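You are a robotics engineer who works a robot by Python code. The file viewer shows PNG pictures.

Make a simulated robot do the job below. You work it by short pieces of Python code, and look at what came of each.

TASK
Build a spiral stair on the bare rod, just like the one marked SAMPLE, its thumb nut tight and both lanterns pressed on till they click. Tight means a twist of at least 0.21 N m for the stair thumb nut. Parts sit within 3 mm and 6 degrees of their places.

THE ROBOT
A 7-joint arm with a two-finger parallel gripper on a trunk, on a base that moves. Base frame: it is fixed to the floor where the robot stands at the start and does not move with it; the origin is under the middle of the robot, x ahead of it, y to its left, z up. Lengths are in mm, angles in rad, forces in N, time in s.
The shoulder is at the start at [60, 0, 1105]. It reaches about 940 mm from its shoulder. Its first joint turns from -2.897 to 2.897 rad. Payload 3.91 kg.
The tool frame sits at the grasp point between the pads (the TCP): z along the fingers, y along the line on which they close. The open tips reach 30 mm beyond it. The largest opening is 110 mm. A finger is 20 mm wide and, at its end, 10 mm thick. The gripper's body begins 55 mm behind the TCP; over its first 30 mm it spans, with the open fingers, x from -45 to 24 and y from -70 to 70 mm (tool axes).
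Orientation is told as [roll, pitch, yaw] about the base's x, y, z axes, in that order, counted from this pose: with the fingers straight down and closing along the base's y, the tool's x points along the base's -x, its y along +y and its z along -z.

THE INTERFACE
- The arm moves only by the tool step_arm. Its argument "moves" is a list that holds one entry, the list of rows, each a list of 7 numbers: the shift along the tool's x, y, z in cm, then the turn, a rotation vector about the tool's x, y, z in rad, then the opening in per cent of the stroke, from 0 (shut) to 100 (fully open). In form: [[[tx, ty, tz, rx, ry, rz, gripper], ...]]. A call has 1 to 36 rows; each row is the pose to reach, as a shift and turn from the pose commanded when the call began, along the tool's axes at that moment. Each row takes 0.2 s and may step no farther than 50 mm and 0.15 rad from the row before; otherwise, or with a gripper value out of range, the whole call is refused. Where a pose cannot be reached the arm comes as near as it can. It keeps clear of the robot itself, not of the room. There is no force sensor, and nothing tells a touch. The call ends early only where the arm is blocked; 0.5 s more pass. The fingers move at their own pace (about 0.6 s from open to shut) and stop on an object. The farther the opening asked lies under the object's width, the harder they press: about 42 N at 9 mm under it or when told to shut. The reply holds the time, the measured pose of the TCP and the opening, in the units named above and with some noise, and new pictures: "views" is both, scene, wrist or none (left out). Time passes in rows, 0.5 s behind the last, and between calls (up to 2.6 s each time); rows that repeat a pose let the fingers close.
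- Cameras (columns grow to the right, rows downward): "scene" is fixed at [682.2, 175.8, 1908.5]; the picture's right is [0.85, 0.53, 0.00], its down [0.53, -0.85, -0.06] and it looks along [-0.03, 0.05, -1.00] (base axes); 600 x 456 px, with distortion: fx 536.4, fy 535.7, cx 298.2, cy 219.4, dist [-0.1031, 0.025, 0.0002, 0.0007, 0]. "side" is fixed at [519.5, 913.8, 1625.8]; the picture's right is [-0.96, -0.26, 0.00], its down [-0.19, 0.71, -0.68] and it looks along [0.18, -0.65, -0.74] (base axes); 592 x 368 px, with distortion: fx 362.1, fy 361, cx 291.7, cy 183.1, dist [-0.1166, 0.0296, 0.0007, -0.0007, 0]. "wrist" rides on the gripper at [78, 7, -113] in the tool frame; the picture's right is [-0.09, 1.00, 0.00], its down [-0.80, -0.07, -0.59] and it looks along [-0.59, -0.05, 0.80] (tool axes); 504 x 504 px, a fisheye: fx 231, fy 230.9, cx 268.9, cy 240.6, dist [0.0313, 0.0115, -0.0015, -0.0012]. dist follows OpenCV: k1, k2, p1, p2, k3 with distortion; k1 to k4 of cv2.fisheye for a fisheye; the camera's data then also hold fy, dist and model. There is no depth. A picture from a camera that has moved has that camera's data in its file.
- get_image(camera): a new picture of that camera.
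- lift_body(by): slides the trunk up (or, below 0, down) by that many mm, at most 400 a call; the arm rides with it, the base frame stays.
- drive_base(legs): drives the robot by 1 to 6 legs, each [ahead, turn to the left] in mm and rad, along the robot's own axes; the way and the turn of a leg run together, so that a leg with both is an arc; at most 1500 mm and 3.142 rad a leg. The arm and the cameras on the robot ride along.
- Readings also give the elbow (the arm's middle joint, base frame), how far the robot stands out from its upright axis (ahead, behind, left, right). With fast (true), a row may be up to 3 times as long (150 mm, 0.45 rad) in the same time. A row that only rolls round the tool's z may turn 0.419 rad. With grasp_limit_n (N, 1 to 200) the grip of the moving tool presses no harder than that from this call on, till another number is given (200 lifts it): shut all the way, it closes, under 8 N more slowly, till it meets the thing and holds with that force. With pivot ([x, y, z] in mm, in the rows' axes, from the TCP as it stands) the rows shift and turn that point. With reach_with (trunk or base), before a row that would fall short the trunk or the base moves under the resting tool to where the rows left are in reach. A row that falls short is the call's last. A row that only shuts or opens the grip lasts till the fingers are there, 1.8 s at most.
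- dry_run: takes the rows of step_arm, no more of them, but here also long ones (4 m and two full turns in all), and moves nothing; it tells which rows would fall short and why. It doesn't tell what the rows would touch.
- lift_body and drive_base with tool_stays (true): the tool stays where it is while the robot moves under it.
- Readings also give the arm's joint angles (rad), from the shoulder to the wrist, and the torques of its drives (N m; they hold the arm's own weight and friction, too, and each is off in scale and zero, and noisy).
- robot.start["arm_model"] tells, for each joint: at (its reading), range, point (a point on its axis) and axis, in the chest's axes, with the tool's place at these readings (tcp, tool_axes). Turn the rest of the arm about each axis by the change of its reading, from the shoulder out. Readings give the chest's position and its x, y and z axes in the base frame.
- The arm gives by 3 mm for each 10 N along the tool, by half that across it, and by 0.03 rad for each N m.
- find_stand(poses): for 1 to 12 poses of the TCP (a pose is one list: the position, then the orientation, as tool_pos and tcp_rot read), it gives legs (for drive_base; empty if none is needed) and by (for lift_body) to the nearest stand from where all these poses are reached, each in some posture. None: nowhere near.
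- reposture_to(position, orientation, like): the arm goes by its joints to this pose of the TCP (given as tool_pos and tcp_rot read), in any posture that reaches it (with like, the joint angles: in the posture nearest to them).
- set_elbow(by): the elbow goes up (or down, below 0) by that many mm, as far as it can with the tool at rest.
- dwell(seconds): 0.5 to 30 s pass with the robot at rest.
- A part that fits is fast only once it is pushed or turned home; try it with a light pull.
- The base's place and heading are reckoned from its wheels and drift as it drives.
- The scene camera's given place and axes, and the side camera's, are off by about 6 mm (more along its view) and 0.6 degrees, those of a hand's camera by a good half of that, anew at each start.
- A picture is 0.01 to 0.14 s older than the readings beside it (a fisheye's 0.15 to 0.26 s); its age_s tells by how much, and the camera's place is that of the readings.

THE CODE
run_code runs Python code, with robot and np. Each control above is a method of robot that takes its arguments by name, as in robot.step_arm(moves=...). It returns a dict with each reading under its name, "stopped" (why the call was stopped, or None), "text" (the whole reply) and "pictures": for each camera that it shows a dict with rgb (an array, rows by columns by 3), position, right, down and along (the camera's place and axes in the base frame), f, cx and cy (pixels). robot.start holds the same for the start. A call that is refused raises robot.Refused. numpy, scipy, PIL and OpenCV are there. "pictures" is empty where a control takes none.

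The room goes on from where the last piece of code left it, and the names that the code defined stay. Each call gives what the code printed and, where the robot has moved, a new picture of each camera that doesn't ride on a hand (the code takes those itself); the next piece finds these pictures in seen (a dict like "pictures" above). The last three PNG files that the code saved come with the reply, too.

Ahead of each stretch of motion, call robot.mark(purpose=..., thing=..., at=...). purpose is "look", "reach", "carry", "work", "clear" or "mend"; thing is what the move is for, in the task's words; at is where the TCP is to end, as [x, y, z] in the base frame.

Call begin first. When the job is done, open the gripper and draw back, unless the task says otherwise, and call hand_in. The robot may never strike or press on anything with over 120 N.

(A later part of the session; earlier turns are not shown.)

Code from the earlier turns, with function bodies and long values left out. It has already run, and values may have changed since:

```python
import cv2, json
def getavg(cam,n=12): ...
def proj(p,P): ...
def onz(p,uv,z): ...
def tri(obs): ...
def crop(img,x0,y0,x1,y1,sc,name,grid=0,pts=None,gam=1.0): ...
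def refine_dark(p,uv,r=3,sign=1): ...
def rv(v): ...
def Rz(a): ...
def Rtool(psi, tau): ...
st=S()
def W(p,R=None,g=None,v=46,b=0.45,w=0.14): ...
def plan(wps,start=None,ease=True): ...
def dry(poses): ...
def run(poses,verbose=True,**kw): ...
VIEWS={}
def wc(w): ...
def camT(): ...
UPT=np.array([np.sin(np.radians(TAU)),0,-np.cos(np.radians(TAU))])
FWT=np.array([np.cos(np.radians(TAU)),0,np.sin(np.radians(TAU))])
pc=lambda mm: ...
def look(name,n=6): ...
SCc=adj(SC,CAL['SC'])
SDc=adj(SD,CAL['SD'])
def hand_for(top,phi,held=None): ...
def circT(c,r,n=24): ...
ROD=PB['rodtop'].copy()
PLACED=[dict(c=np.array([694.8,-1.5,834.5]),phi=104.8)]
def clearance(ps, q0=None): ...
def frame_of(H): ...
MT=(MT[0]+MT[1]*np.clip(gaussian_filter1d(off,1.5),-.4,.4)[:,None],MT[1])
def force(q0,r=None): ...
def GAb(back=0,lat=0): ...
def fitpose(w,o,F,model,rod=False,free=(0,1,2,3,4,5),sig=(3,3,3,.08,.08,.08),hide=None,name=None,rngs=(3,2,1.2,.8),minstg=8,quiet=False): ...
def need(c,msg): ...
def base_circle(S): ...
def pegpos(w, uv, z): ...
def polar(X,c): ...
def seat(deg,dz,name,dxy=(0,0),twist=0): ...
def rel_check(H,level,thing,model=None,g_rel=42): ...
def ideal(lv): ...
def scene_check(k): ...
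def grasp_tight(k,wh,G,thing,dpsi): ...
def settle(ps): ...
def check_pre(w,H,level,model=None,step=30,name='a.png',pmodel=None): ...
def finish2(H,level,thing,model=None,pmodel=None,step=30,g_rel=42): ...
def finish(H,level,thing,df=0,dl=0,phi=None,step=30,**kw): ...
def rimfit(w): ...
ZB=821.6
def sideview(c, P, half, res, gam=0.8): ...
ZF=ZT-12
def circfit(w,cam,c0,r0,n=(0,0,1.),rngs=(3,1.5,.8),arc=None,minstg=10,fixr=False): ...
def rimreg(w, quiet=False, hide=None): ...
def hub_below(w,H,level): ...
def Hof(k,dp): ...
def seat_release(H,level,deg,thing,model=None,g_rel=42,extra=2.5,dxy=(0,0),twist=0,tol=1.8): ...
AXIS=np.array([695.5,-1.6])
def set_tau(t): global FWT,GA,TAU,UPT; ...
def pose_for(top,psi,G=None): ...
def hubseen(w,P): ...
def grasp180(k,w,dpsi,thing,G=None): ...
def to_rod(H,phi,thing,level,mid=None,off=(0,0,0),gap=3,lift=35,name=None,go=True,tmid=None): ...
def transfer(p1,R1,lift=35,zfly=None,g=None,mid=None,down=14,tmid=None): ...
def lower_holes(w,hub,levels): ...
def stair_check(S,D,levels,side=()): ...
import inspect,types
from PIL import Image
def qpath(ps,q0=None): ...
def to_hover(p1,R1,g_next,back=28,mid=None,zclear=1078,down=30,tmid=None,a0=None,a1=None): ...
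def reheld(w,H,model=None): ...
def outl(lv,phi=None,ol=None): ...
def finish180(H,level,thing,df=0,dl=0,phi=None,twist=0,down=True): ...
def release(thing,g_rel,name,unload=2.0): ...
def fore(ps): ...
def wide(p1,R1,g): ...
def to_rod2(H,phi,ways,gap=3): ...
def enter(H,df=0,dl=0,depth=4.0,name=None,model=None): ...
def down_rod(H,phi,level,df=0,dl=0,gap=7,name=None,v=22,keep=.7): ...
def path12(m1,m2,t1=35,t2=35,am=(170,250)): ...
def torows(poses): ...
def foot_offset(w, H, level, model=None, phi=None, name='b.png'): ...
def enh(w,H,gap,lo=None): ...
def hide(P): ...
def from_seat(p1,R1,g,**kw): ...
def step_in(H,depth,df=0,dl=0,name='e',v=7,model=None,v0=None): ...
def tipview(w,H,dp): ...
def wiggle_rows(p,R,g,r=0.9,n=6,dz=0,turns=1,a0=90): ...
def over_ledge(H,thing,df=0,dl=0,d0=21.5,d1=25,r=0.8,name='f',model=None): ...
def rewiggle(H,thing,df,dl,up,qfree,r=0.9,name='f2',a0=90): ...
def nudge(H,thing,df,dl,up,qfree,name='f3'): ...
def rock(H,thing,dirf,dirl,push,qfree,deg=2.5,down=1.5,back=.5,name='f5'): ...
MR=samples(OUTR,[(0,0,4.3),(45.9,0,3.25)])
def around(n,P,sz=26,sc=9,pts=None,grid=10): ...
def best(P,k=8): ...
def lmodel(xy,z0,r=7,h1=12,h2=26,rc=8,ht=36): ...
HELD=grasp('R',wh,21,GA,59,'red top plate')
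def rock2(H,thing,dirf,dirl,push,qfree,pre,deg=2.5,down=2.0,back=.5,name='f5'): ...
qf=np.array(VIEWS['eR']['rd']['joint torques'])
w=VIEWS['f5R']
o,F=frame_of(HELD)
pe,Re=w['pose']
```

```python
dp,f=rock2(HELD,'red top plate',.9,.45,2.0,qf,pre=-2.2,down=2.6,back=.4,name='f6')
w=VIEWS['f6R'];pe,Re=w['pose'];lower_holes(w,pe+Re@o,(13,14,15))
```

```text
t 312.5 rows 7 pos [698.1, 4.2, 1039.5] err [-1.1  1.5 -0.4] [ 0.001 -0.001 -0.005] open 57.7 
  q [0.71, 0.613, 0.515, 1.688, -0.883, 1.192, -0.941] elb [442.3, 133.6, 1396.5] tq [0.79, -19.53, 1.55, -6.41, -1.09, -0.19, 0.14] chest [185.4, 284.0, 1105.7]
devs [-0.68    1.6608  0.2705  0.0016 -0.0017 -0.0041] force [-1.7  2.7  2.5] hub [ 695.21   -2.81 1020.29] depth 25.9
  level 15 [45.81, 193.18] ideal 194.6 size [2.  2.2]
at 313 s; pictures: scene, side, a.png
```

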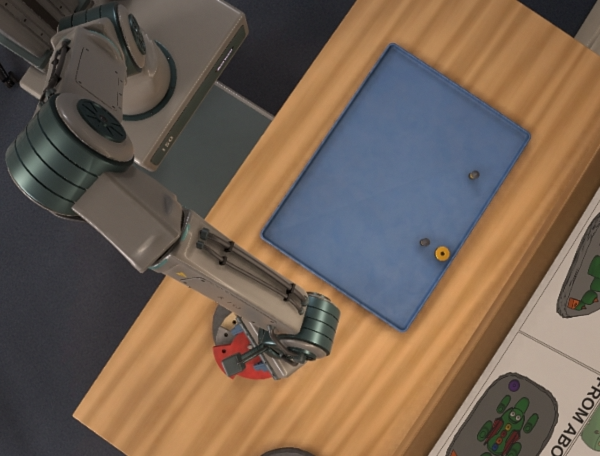

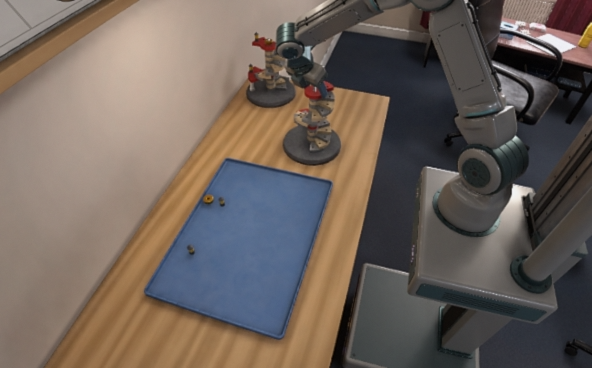

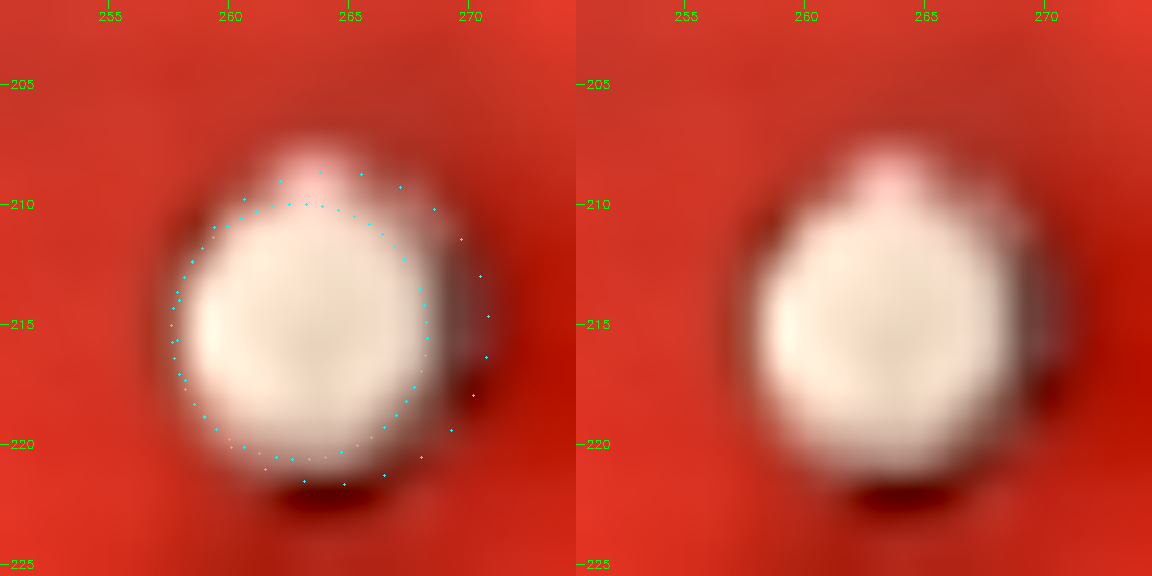

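```python
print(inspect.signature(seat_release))
VIEWS['dR']=VIEWS['f6R'];r=check_pre(VIEWS['dR'],HELD,16,model=MR,pmodel=MT)
need(abs(r['mm'][1])<1.2,'peg alignment')
robot.mark(purpose='carry',thing='red top plate',at=[float(v) for v in hand_for([*AXIS,ZB+192],ideal(16),HELD)[0]])
t=r['mm'][1];deg=np.degrees((t-np.clip(t,-.3,.3))/45.9);e=r['phi']+deg-ideal(16);print(deg,e)
print(seat_release(HELD,16,deg,'red top plate',model=MR,g_rel=68,twist=-e+0.5,dxy=(0,0.9)))
```

```text
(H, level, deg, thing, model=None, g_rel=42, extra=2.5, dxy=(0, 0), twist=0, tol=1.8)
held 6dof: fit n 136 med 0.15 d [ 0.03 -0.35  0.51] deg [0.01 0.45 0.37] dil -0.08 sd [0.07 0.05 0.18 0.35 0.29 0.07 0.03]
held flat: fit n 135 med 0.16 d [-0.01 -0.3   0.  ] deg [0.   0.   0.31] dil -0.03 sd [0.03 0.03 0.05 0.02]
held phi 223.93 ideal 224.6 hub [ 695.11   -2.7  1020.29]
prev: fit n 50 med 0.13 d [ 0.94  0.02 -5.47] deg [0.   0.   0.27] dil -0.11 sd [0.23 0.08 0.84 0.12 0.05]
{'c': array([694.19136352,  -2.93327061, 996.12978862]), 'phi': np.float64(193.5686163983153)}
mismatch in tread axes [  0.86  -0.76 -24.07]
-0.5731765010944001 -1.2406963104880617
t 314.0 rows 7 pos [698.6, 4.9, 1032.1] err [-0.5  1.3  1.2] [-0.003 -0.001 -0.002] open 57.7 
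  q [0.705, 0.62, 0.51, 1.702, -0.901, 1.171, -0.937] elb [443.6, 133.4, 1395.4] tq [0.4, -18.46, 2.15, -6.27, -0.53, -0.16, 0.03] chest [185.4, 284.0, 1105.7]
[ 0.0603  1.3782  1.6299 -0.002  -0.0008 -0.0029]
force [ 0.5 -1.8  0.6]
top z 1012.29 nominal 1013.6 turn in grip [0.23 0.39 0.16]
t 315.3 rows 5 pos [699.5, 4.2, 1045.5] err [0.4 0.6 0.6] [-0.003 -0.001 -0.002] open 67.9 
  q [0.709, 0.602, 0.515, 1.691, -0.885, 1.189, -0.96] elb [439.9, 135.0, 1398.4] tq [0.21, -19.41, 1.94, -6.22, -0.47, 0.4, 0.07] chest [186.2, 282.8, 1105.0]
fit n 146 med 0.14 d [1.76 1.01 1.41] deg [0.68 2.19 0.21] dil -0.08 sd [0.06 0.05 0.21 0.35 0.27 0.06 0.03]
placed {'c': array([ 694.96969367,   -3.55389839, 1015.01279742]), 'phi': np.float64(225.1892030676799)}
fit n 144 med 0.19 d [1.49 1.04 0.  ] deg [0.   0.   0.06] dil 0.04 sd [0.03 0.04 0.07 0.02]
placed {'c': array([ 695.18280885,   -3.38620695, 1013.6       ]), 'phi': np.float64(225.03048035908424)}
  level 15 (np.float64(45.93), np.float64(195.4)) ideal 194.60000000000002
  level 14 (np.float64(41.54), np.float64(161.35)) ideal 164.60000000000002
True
at 315 s; pictures: scene, side, a.png, b.png
```

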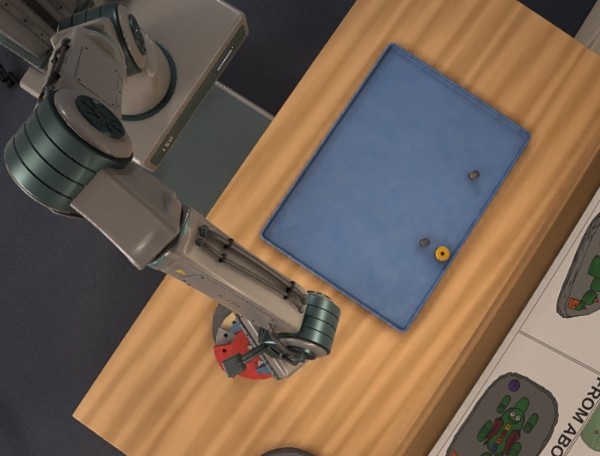

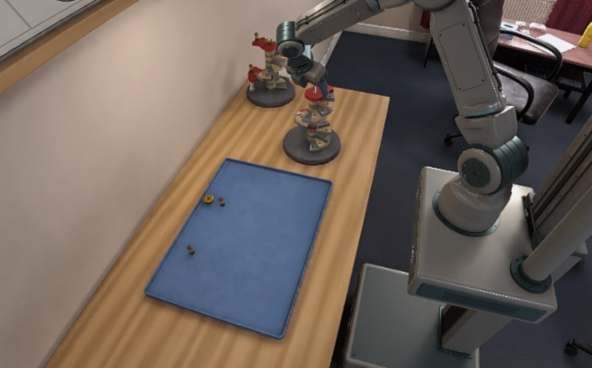

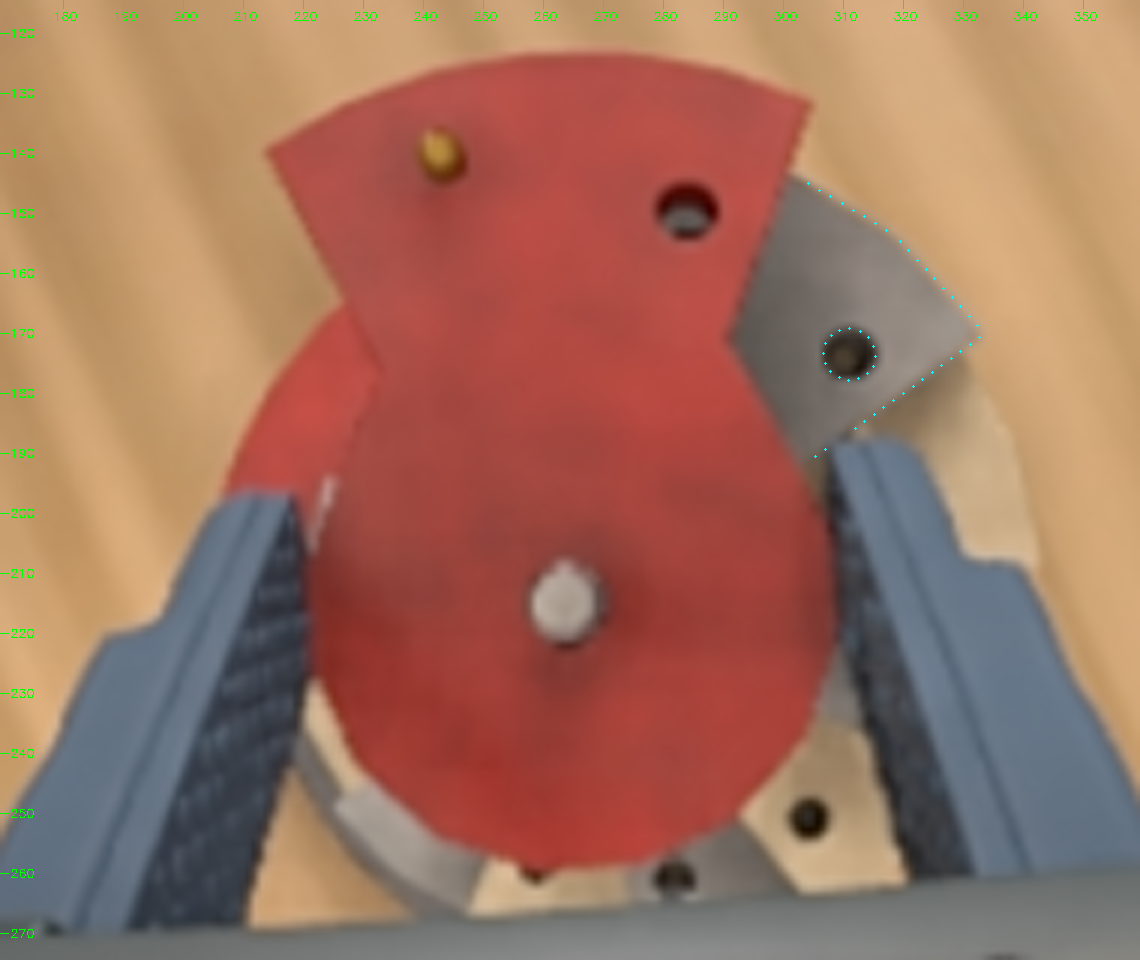

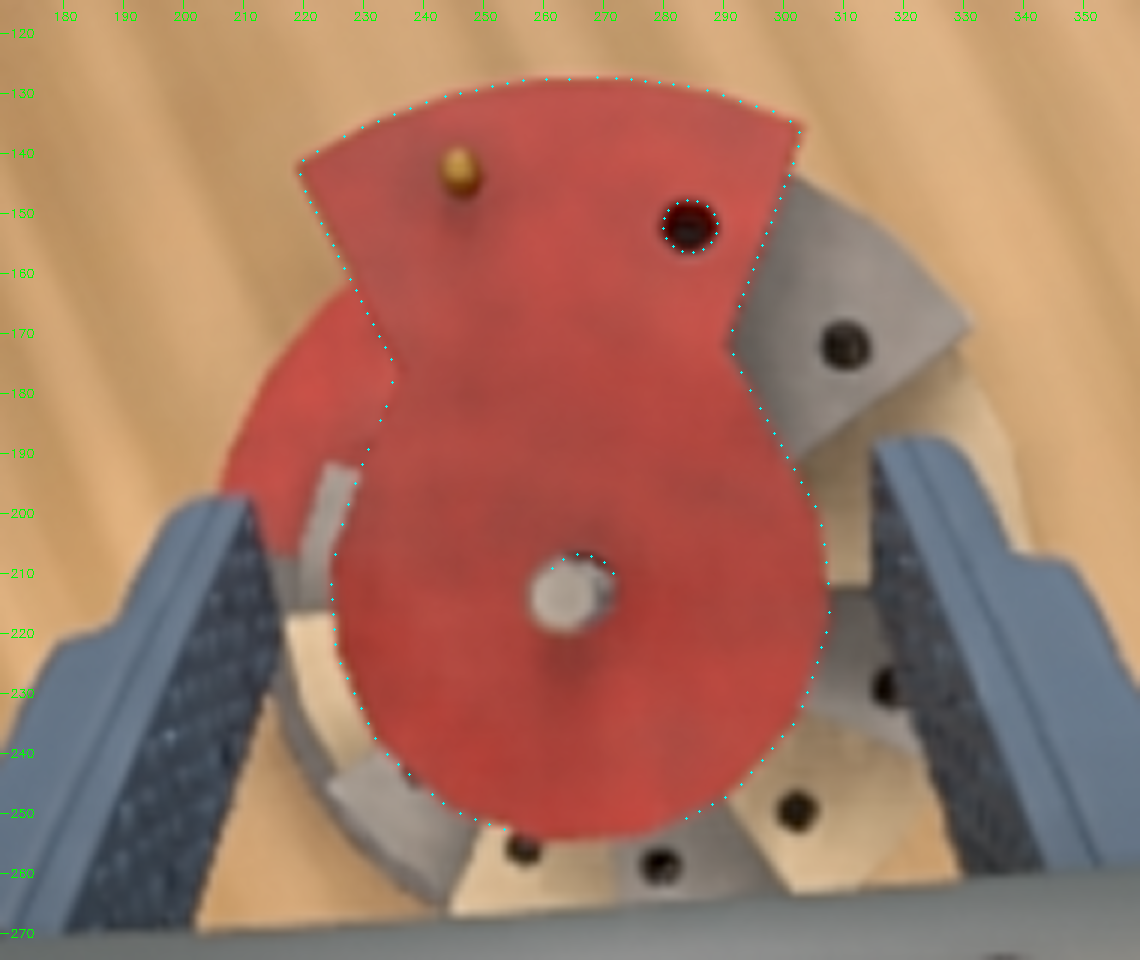

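```python
T=[]
for n,(u,v) in (('sR',(284,150)),('xR',(284,152))):
    w=VIEWS[n];I=w['f32'][v-7:v+8,u-7:u+8];lo=I.min();J=np.zeros_like(w['f32']);J[v-7:v+8,u-7:u+8]=(I-lo)/70*255
    T.append(crop(J,u-7,v-7,u+8,v+8,26,None,5,proj(camT(),circT(o+F@[45.9,0,-7.5],2.3)) if n=='sR' else None,gam=.8))
Image.fromarray(np.hstack(T)).save('b.png')
N0=np.array([929,323.5,815]);ns=best(N0,8);print(ns)
def nmodel(xy,z0,r=15,h1=5,h2=14,rc=8,rh=3.4):
    t=np.linspace(0,2*np.pi,36,endpoint=False);ring=lambda r,z:np.c_[xy[0]+r*np.cos(t),xy[1]+r*np.sin(t),np.full(len(t),z0+z)]
    return np.r_[ring(r,h2),ring(r,h1),ring(rh,h2)[::3]]
ims=[around(n,N0,28,6,nmodel(N0,ZF)) for n in ns]
Image.fromarray(np.vstack([np.hstack(ims[:4]),np.hstack(ims[4:])])).save('a.png')
```

```text
['gG8', 'gR', 'hG8', 'gP', 'hR', 'hP', 'gT1', 'hT5']
at 315 s; pictures: b.png, a.png
```

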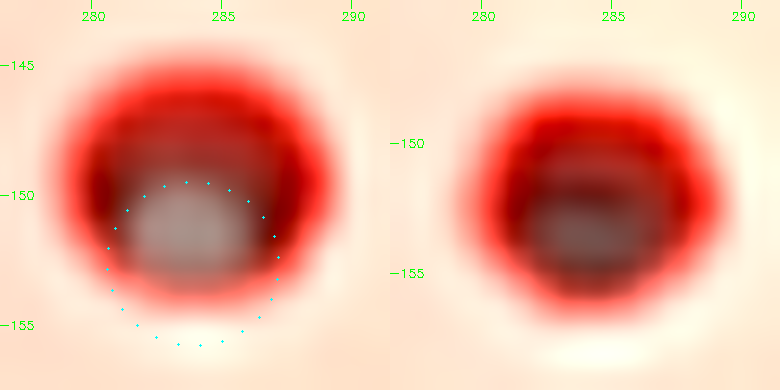

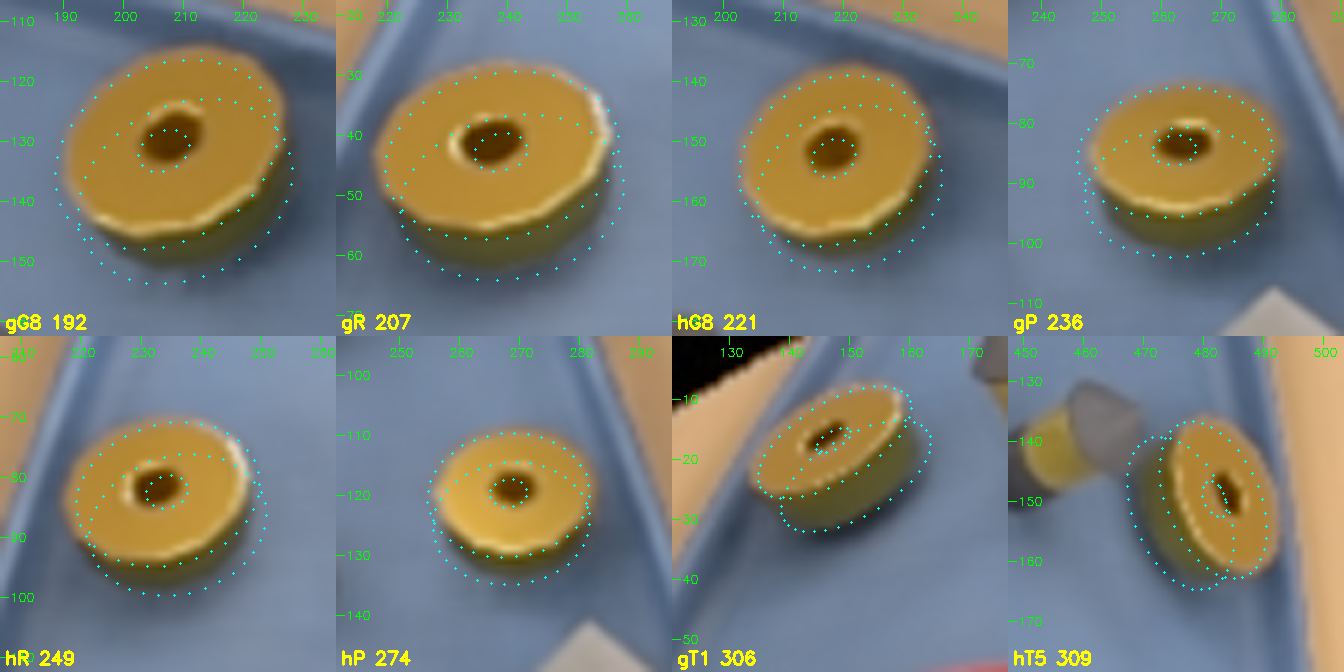

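```python
obs=(('gG8',(207.7,129.3)),('gR',(237.4,41.3)),('hG8',(217.9,151.2)),('gP',(263.6,83.4)),('hR',(232.3,81.7)),('hP',(269,119)),('gT1',(145.6,16.3)),('hT5',(484.2,149.2)))
Nc,e=tri([(wc(VIEWS[n]),np.array(u)) for n,u in obs]);print(Nc,e)
S_=getavg('scene',8);uv=refine_dark(S_,proj(SCc,Nc)[0],2);uv=refine_dark(S_,uv,2);print(onz(SCc,uv,Nc[2]))
T=[]
for n in ('hG8','gG8','hR'):
    w=VIEWS[n];res=.1;xs=np.arange(-22,22,res);X,Y=np.meshgrid(xs,xs[::-1]);P=np.stack([X.ravel(),Y.ravel(),0*X.ravel()],1)+Nc+[0,0,.5];uv=proj(wc(w),P).astype(np.float32)
    I=cv2.remap(w['f32'],uv[:,0].reshape(X.shape),uv[:,1].reshape(X.shape),cv2.INTER_CUBIC);J=np.clip(I,0,255).astype(np.uint8).copy();cv2.circle(J,(220,220),150,(0,255,255),1);T.append(J)
Image.fromarray(np.hstack(T)).save('b.png')
ims=[around(n,N0,28,6,nmodel(Nc,ZF,h1=7,h2=16)) for n in ns]
Image.fromarray(np.vstack([np.hstack(ims[:4]),np.hstack(ims[4:])])).save('a.png')
# the sample's nut, as seen from the side earlier
SN=np.array([915,-247,1022.]);print(best(SN,6))
```

```text
[930.3235027  323.47442875 820.76651448] [0.48, 0.33, 0.74, 0.34, 0.42, 0.51, 0.17, 0.87]
[[930.00390305 323.67478218 820.76651448]]
['w3', 'xR', 'f5R', 'eR', 'rR', 'rG5']
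at 315 s; pictures: b.png, a.png
```

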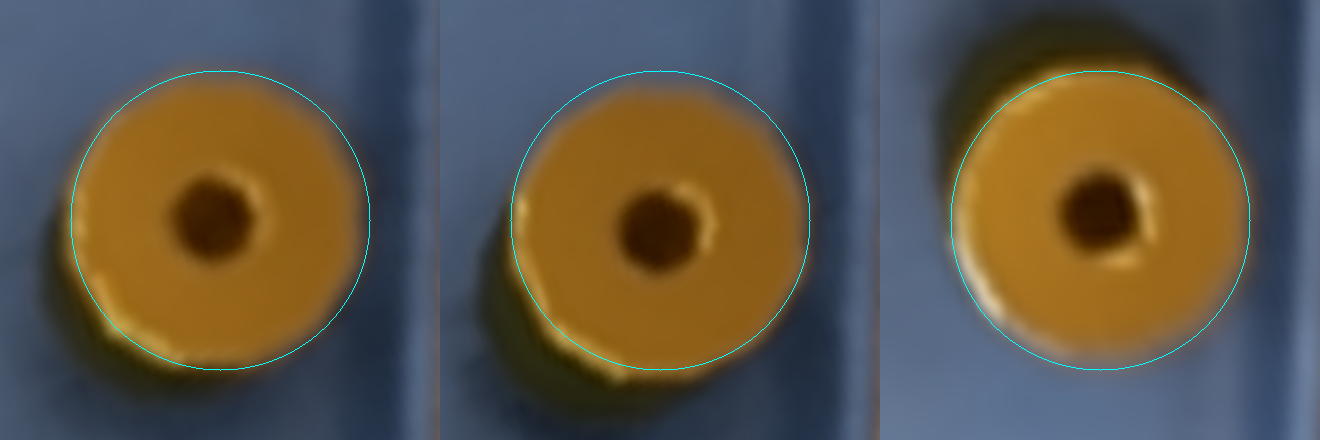

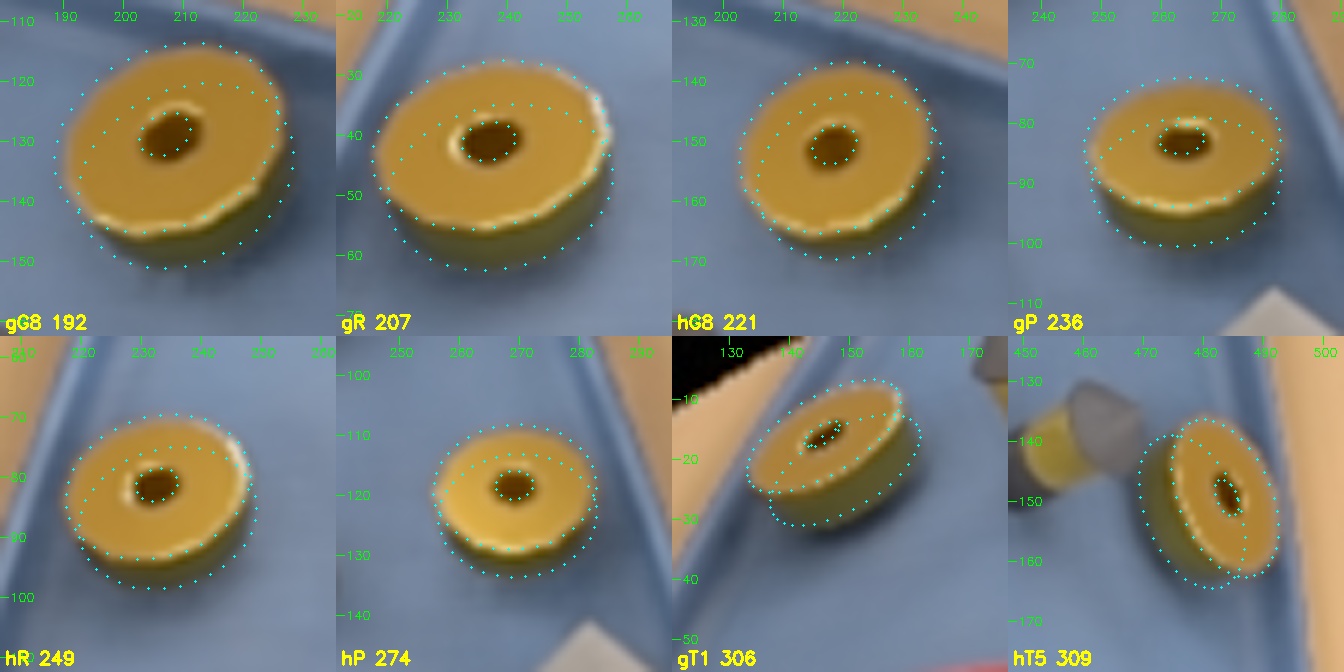

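```python
o_=[]
for n,v in VIEWS.items():
    c=wc(v);d=SN-c['position'];u=proj(c,SN)[0]
    if d@c['along']>0 and 5<u[0]<499 and 5<u[1]<499: o_.append((round(np.linalg.norm(d)),n,u.round(0).tolist(),round(np.degrees(np.arcsin(-d[2]/np.linalg.norm(d))))))
print(sorted(o_)[:14])
ims=[around(n,SN,45,6) for n in ('w3','w4','w2','w5')]
Image.fromarray(np.vstack([np.hstack(ims[:2]),np.hstack(ims[2:])])).save('a.png')
```

```text
[(271, 'w3', [264.0, 212.0], -4), (328, 'w8', [437.0, 491.0], 29), (330, 'sT4', [22.0, 476.0], 8), (331, 'dT4', [27.0, 471.0], 10), (332, 'xT4', [29.0, 468.0], 10), (338, 'w7', [429.0, 480.0], 31), (347, 'sT1', [66.0, 440.0], 20), (350, 'dT1', [66.0, 433.0], 21), (350, 'sG1', [17.0, 375.0], 22), (352, 'dG1', [21.0, 373.0], 23), (352, 'xT1', [72.0, 433.0], 22), (355, 'xG1', [26.0, 372.0], 24), (357, 'f5G1', [29.0, 370.0], 25), (358, 'w6', [426.0, 488.0], 30)]
at 315 s; pictures: a.png
```

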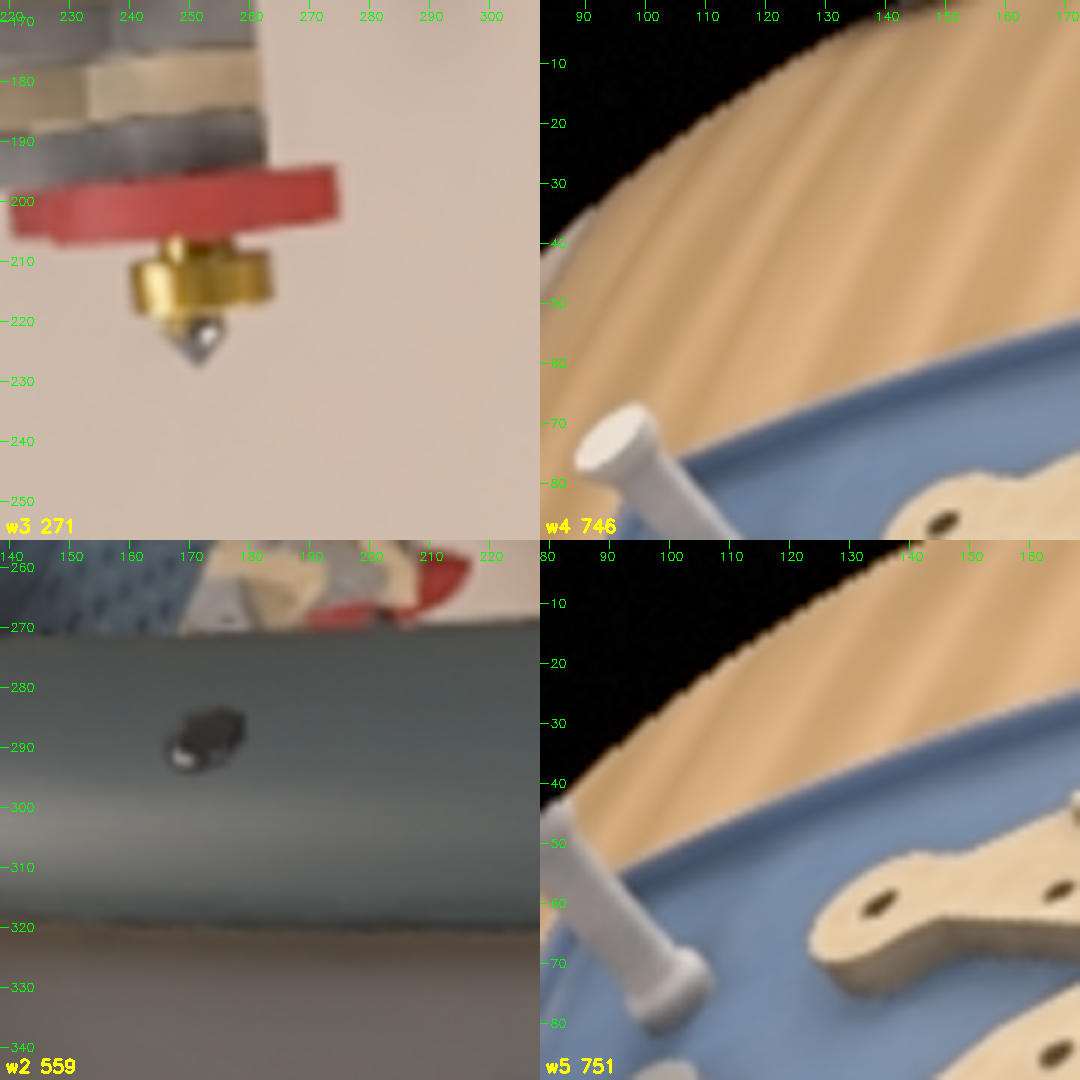

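```python
NUT=np.array([930.0,323.4,821.4]);ZTOP=18.5   # nut top in the tool frame when gripped
set_tau(0);Rn=Rtool(182,0);p1=NUT+[0,0,ZTOP+26]
top=st.p.copy();top[2]=1082;B=p1+[0,0,35];m=(top+B)/2;m[2]=1055
ps=settle(plan([W(top,b=18),W(m,Rtool(214,15),pc(37)),W(B,Rn,b=15),W(p1,Rn,v=20)]));d=dry(ps);print(len(ps),d,clearance(ps));print(np.array([p for p,_,_ in ps]).round(0)[:6])
need(d.startswith('every row'),'reach')
robot.mark(purpose='reach',thing='thumb nut',at=[float(v) for v in NUT+[0,0,ZTOP]])
run(ps);wh=look('hN',12);print(wh['devs'][:3].mean(0).round(4))
crop(wh['f32'],190,110,350,280,6,'c.png',10,proj(wc(wh),nmodel(NUT,ZF,h1=5,h2=16)),gam=.8)
S_=getavg('scene',8);D_=getavg('side',8);stair_check(S_,D_,range(7,17))
u=proj(SCc,ROD)[0];u0,v0=u.round().astype(int)
a=crop(S_['f32'],u0-50,v0-70,u0+70,v0+40,6,None,20,[u]);u=proj(SDc,ROD)[0];u0,v0=u.round().astype(int)
b=crop(D_['f32'],u0-35,v0-12,u0+35,v0+82,7,None,20,[u]);Image.fromarray(np.hstack([a[:658],b[:658]])).save('a.png')
```

```text
15 every row is in reach ('forearm 241 body 91 fingers 33 ikerr 0.0', array([-0.06,  1.17,  0.05,  0.93, -0.05,  1.04,  0.05]))
[[ 700.    4. 1072.]
 [ 724.   38. 1076.]
 [ 750.   74. 1070.]
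 [ 776.  111. 1063.]
 [ 802.  146. 1050.]
 [ 826.  180. 1031.]]
t 318.8 rows 15 pos [931.6, 324.7, 865.5] err [ 1.6  1.3 -0.4] [0.001 0.    0.003] open 37.6 
  q [0.103, 1.218, 0.435, 0.922, -0.463, 1.082, 0.23] elb [612.1, 252.1, 1206.7] tq [0.42, -28.38, 2.37, -6.06, 0.06, -0.06, 0.15] chest [185.6, 282.3, 1104.7]
[ 1.5635  0.7022 -1.4509  0.0015  0.0003  0.0038]
7 [ 1.  -0.7] [46.56, 315.51] ideal 314.6 
8 [-0.5  0.3] [45.11, 345.81] ideal 344.6 
9 [-0.6 -0.3] [45.46, 15.34] ideal 14.6 
10 [-0.6 -0. ] [46.01, 45.83] ideal 44.6 
11 [-0.5 -0.1] [46.42, 75.43] ideal 74.6 
12 [-0.5  0.1] [46.93, 104.88] ideal 104.6 
13 [ 0.4 -0.7] [45.73, 134.14] ideal 134.6 
14 [-0.  -0.4] [46.01, 164.15] ideal 164.6 
15 [-0.3 -0.2] [45.99, 193.74] ideal 194.6 
16 [-0.3  0. ] [45.51, 223.63] ideal 224.6
at 319 s; pictures: scene, side, c.png, a.png
```

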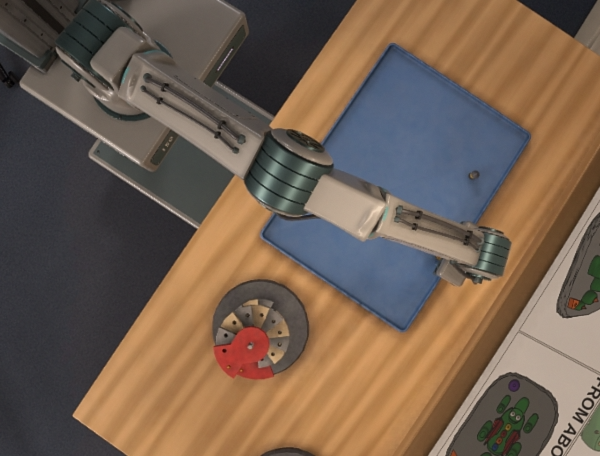

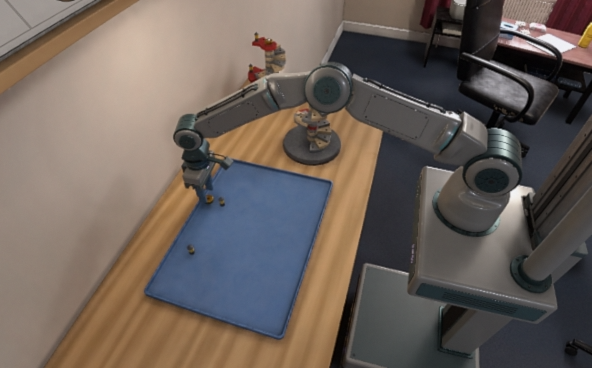

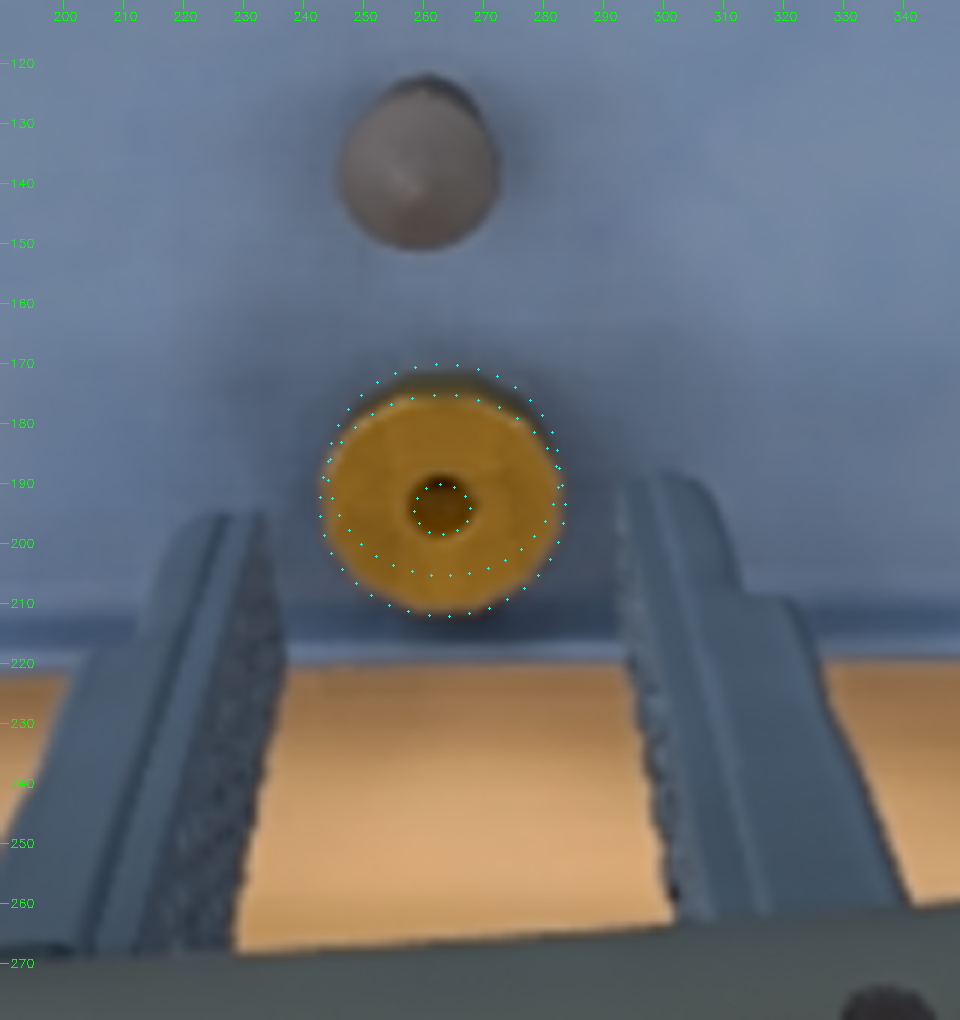

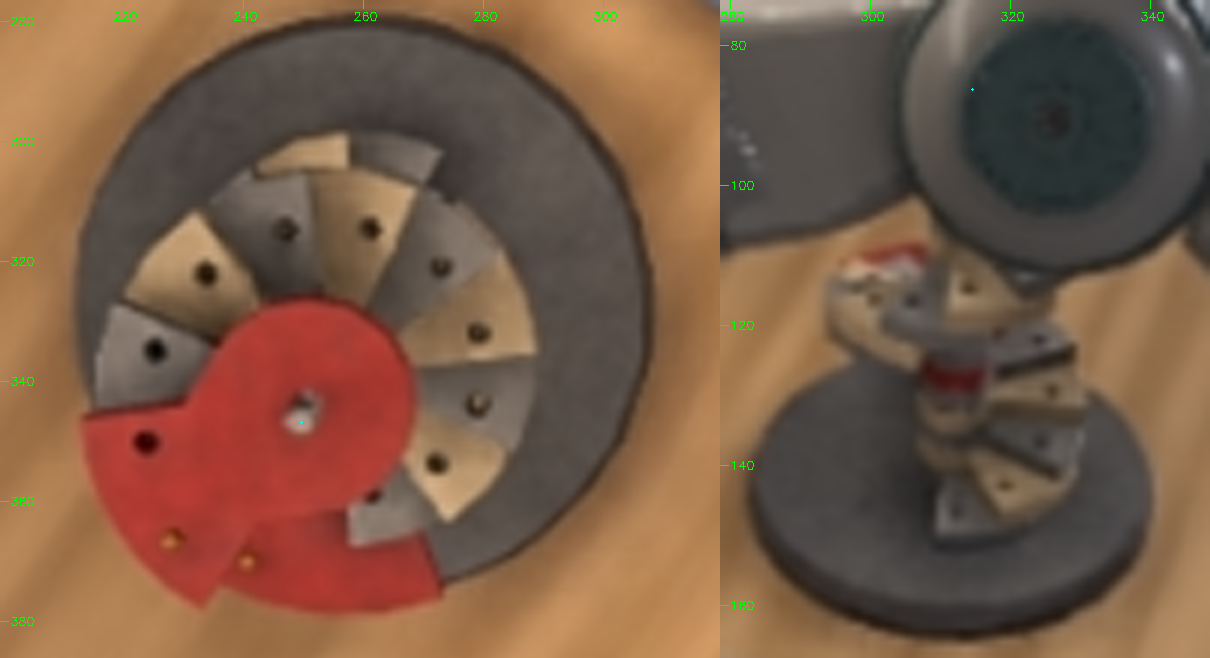

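```python
c,e,_=hubseen(wh,NUT-[0,0,.6]);print(c,e);cc=circfit(wh,wc(wh),NUT,14.6);print(cc)
pe,Re=wh['pose'];tgt=np.array([*((c+cc[0])/2)[:2],NUT[2]+ZTOP]);p=tgt-np.array([*(0.6*(pe-st.p)[:2]),0.3]);print((p-st.p).round(2))
ps=plan([W(p,Rn,v=11)]);ps+=[(p,Rn,st.g),(p,Rn,pc(20))];run(ps,grasp_limit_n=20)
w=look('gN',12);pe,Re=w['pose'];print(w['devs'][:3].mean(0).round(4),'tips over floor',pe[2]-30-ZF)
zt=pe[2]-NUT[2];ct=circfit(w,camT(),[0,0,zt],14.6,n=(0,0,-1.));print(ct)
c,e,uv=hubseen(w,NUT-[0,0,.6]);print(Re.T@(c-pe),uv)
crop(w['f32'],215,170,315,270,9,'a.png',10,proj(camT(),np.r_[circT(ct[0],ct[1]),circT(ct[0],4)]),gam=.8);
```

```text
[929.84931484 323.31724809 820.8       ] [7.6779913  8.34421391]
(array([929.66177329, 323.37573437, 821.4       ]), np.float64(14.718909467894703), 48, 0.14)
[ -1.    -0.36 -26.3 ]
t 321.0 rows 6 pos [929.0, 324.3, 838.5] err [ 0.   1.3 -1.1] [ 0.001  0.001 -0.003] open 28.6 
  q [0.108, 1.262, 0.449, 0.916, -0.494, 1.052, 0.25] elb [613.9, 249.6, 1188.1] tq [-0.01, -27.82, 2.62, -6.05, -0.04, -0.01, 0.09] chest [185.5, 282.3, 1104.4]
[ 0.7123  0.7601 -1.0698  0.0014  0.0007 -0.0029] tips over floor 3.5155452326783916
(array([ 0.02030656,  0.15078797, 17.48263093]), np.float64(14.790482930801094), 48, 0.12)
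[-0.18014543  0.216146   18.08277643] [263.75349553 213.14871089]
at 321 s; pictures: scene, side, a.png
```

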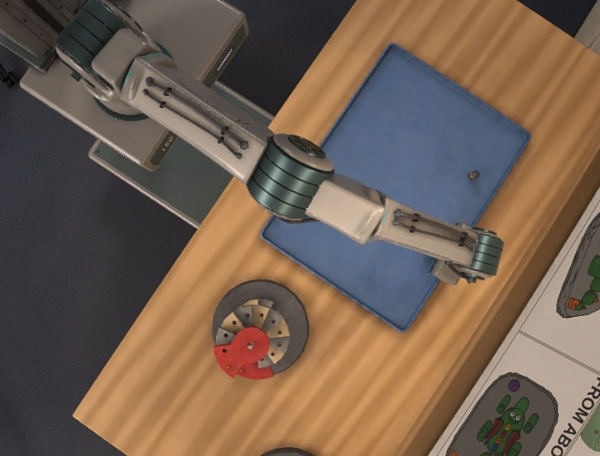

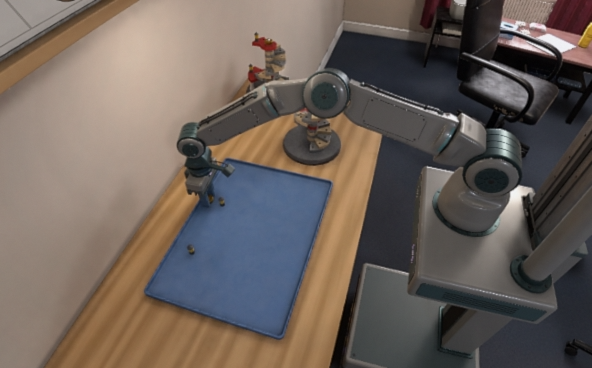

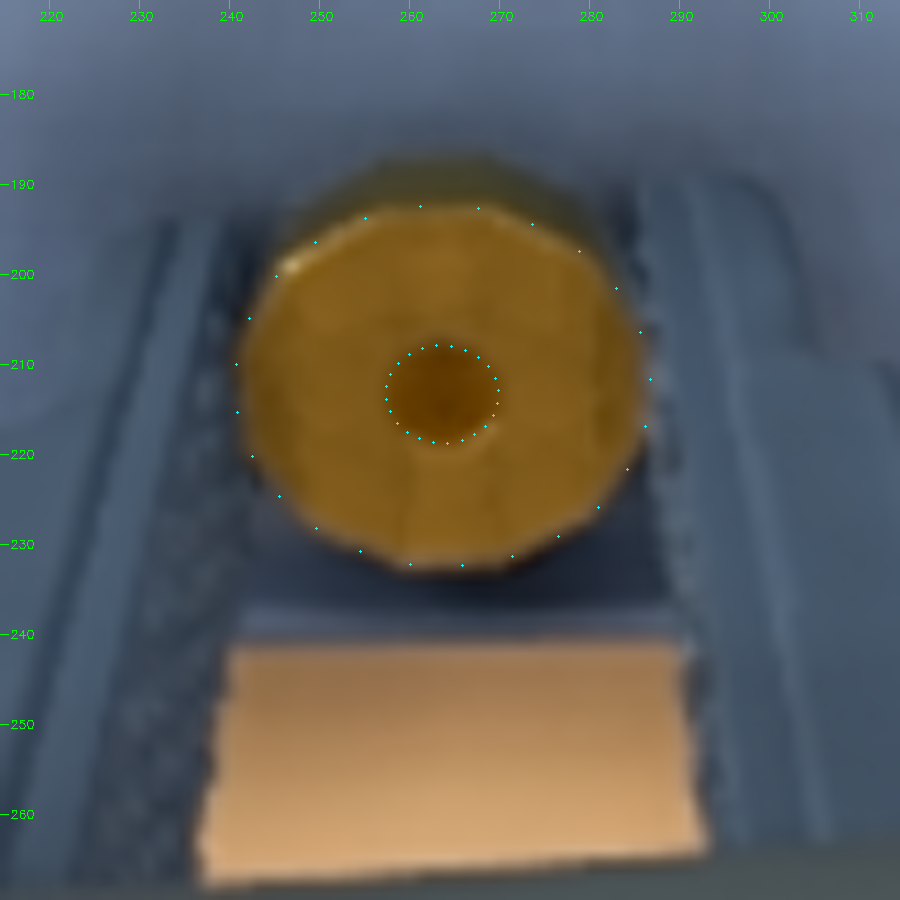

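```python
NB=33.5;AX2=np.array([695.3,-2.0]);PSI_HI=300
p1=np.array([*AX2,ROD[2]+NB+3]);R1=Rtool(PSI_HI,0);A=st.p+[0,0,45];B=p1+[0,0,24];m=(A+B)/2;m[2]=B[2]+6
ps=settle(plan([W(A,v=30,b=14),W(m,Rtool((182+PSI_HI)/2,0)),W(B,R1,b=10),W(p1,R1,v=20)]));d=dry(ps);print(len(ps),d,clearance(ps));need(d.startswith('every row'),'reach')
robot.mark(purpose='carry',thing='thumb nut',at=[float(v) for v in p1-[0,0,4]])
run(ps);w=look('rN',16);pe,Re=w['pose'];print(w['devs'][:3].mean(0).round(4),w['rd']["joints allow a turn about the tool's z of"])
print(circfit(w,camT(),[0,0,17.5],14.7,n=(0,0,-1.)))
def nuthide(P):
    cam=camT();uv=proj(cam,P);hp=[proj(cam,circT(np.array([0,0,z]),15.5)).astype(np.float32) for z in (17.5,23,28.5)]
    return np.array([max(cv2.pointPolygonTest(h_,(float(a),float(b)),True) for h_ in hp)>-2 for a,b in uv])
oo,FF=fitpose(w,Re.T@(np.array([*AX2,ZB+192])-pe),Re.T@Rz(224.5),MR,hide=nuthide,name='b.png');print('R hub in tool frame',oo,'world',pe+Re@oo,(Re@FF)[:,2].round(3))
crop(w['f32'],150,60,390,280,4.5,'a.png',20,proj(camT(),MR[0]@FF.T+oo),gam=.8)
# tip against the plate, from the view straight down at release
v=VIEWS['xR'];pe2,Re2=v['pose'];o2,F2=fitpose(v,Re2.T@(np.array([*AX2,ZB+192])-pe2),Re2.T@Rz(224.8),MR,rod=True);hubw=pe2+Re2@o2
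tp=circfit(v,wc(v),[*hubw[:2],hubw[2]+20],3.2,rngs=(1.5,1,.6));print('plate hub',hubw,'tip',tp,(Re2@F2)[:,2].round(3))
```

```text
21 every row is in reach ('forearm 241 body 91 fingers 15 ikerr 0.0', array([ 0.88,  0.53,  0.47,  1.62, -0.26,  1.06, -2.45]))
t 325.7 rows 21 pos [693.9, -0.5, 1070.0] err [-1.4  1.5 -0.6] [ 0.002 -0.002  0.001] open 28.3 
  q [1.239, 0.73, 1.058, 1.623, -0.672, 1.196, -2.143] elb [360.3, 40.8, 1380.4] tq [0.39, -19.19, 5.34, -5.8, 0.0, -0.06, 0.1] chest [185.5, 282.1, 1104.2]
[-0.5635  0.9211 -1.0877  0.0022 -0.0011  0.0011] [6.283, -1.222]
(array([-0.48700051,  0.41720698, 17.5       ]), np.float64(14.091244476059721), 48, 0.16)
fit n 106 med 0.17 d [1.31 0.22 0.53] deg [ 1.7   3.13 -0.1 ] dil -0.05 sd [0.07 0.09 0.42 0.59 0.51 0.09 0.05]
R hub in tool frame [ 1.42837448  1.28230492 55.72138795] world [ 694.52344135   -3.07399121 1014.1250262 ] [-0.06  -0.017  0.998]
fit n 146 med 0.14 d [1.33 0.87 1.41] deg [0.67 2.2  0.38] dil -0.08 sd [0.06 0.05 0.21 0.35 0.27 0.06 0.03]
plate hub [ 694.96966897   -3.55402615 1015.01287874] tip (array([ 696.0469088 ,   -3.23526734, 1035.01287874]), np.float64(3.2156829677348573), 45, 0.08) [-0.035 -0.019  0.999]
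at 326 s; pictures: scene, side, b.png, a.png
```

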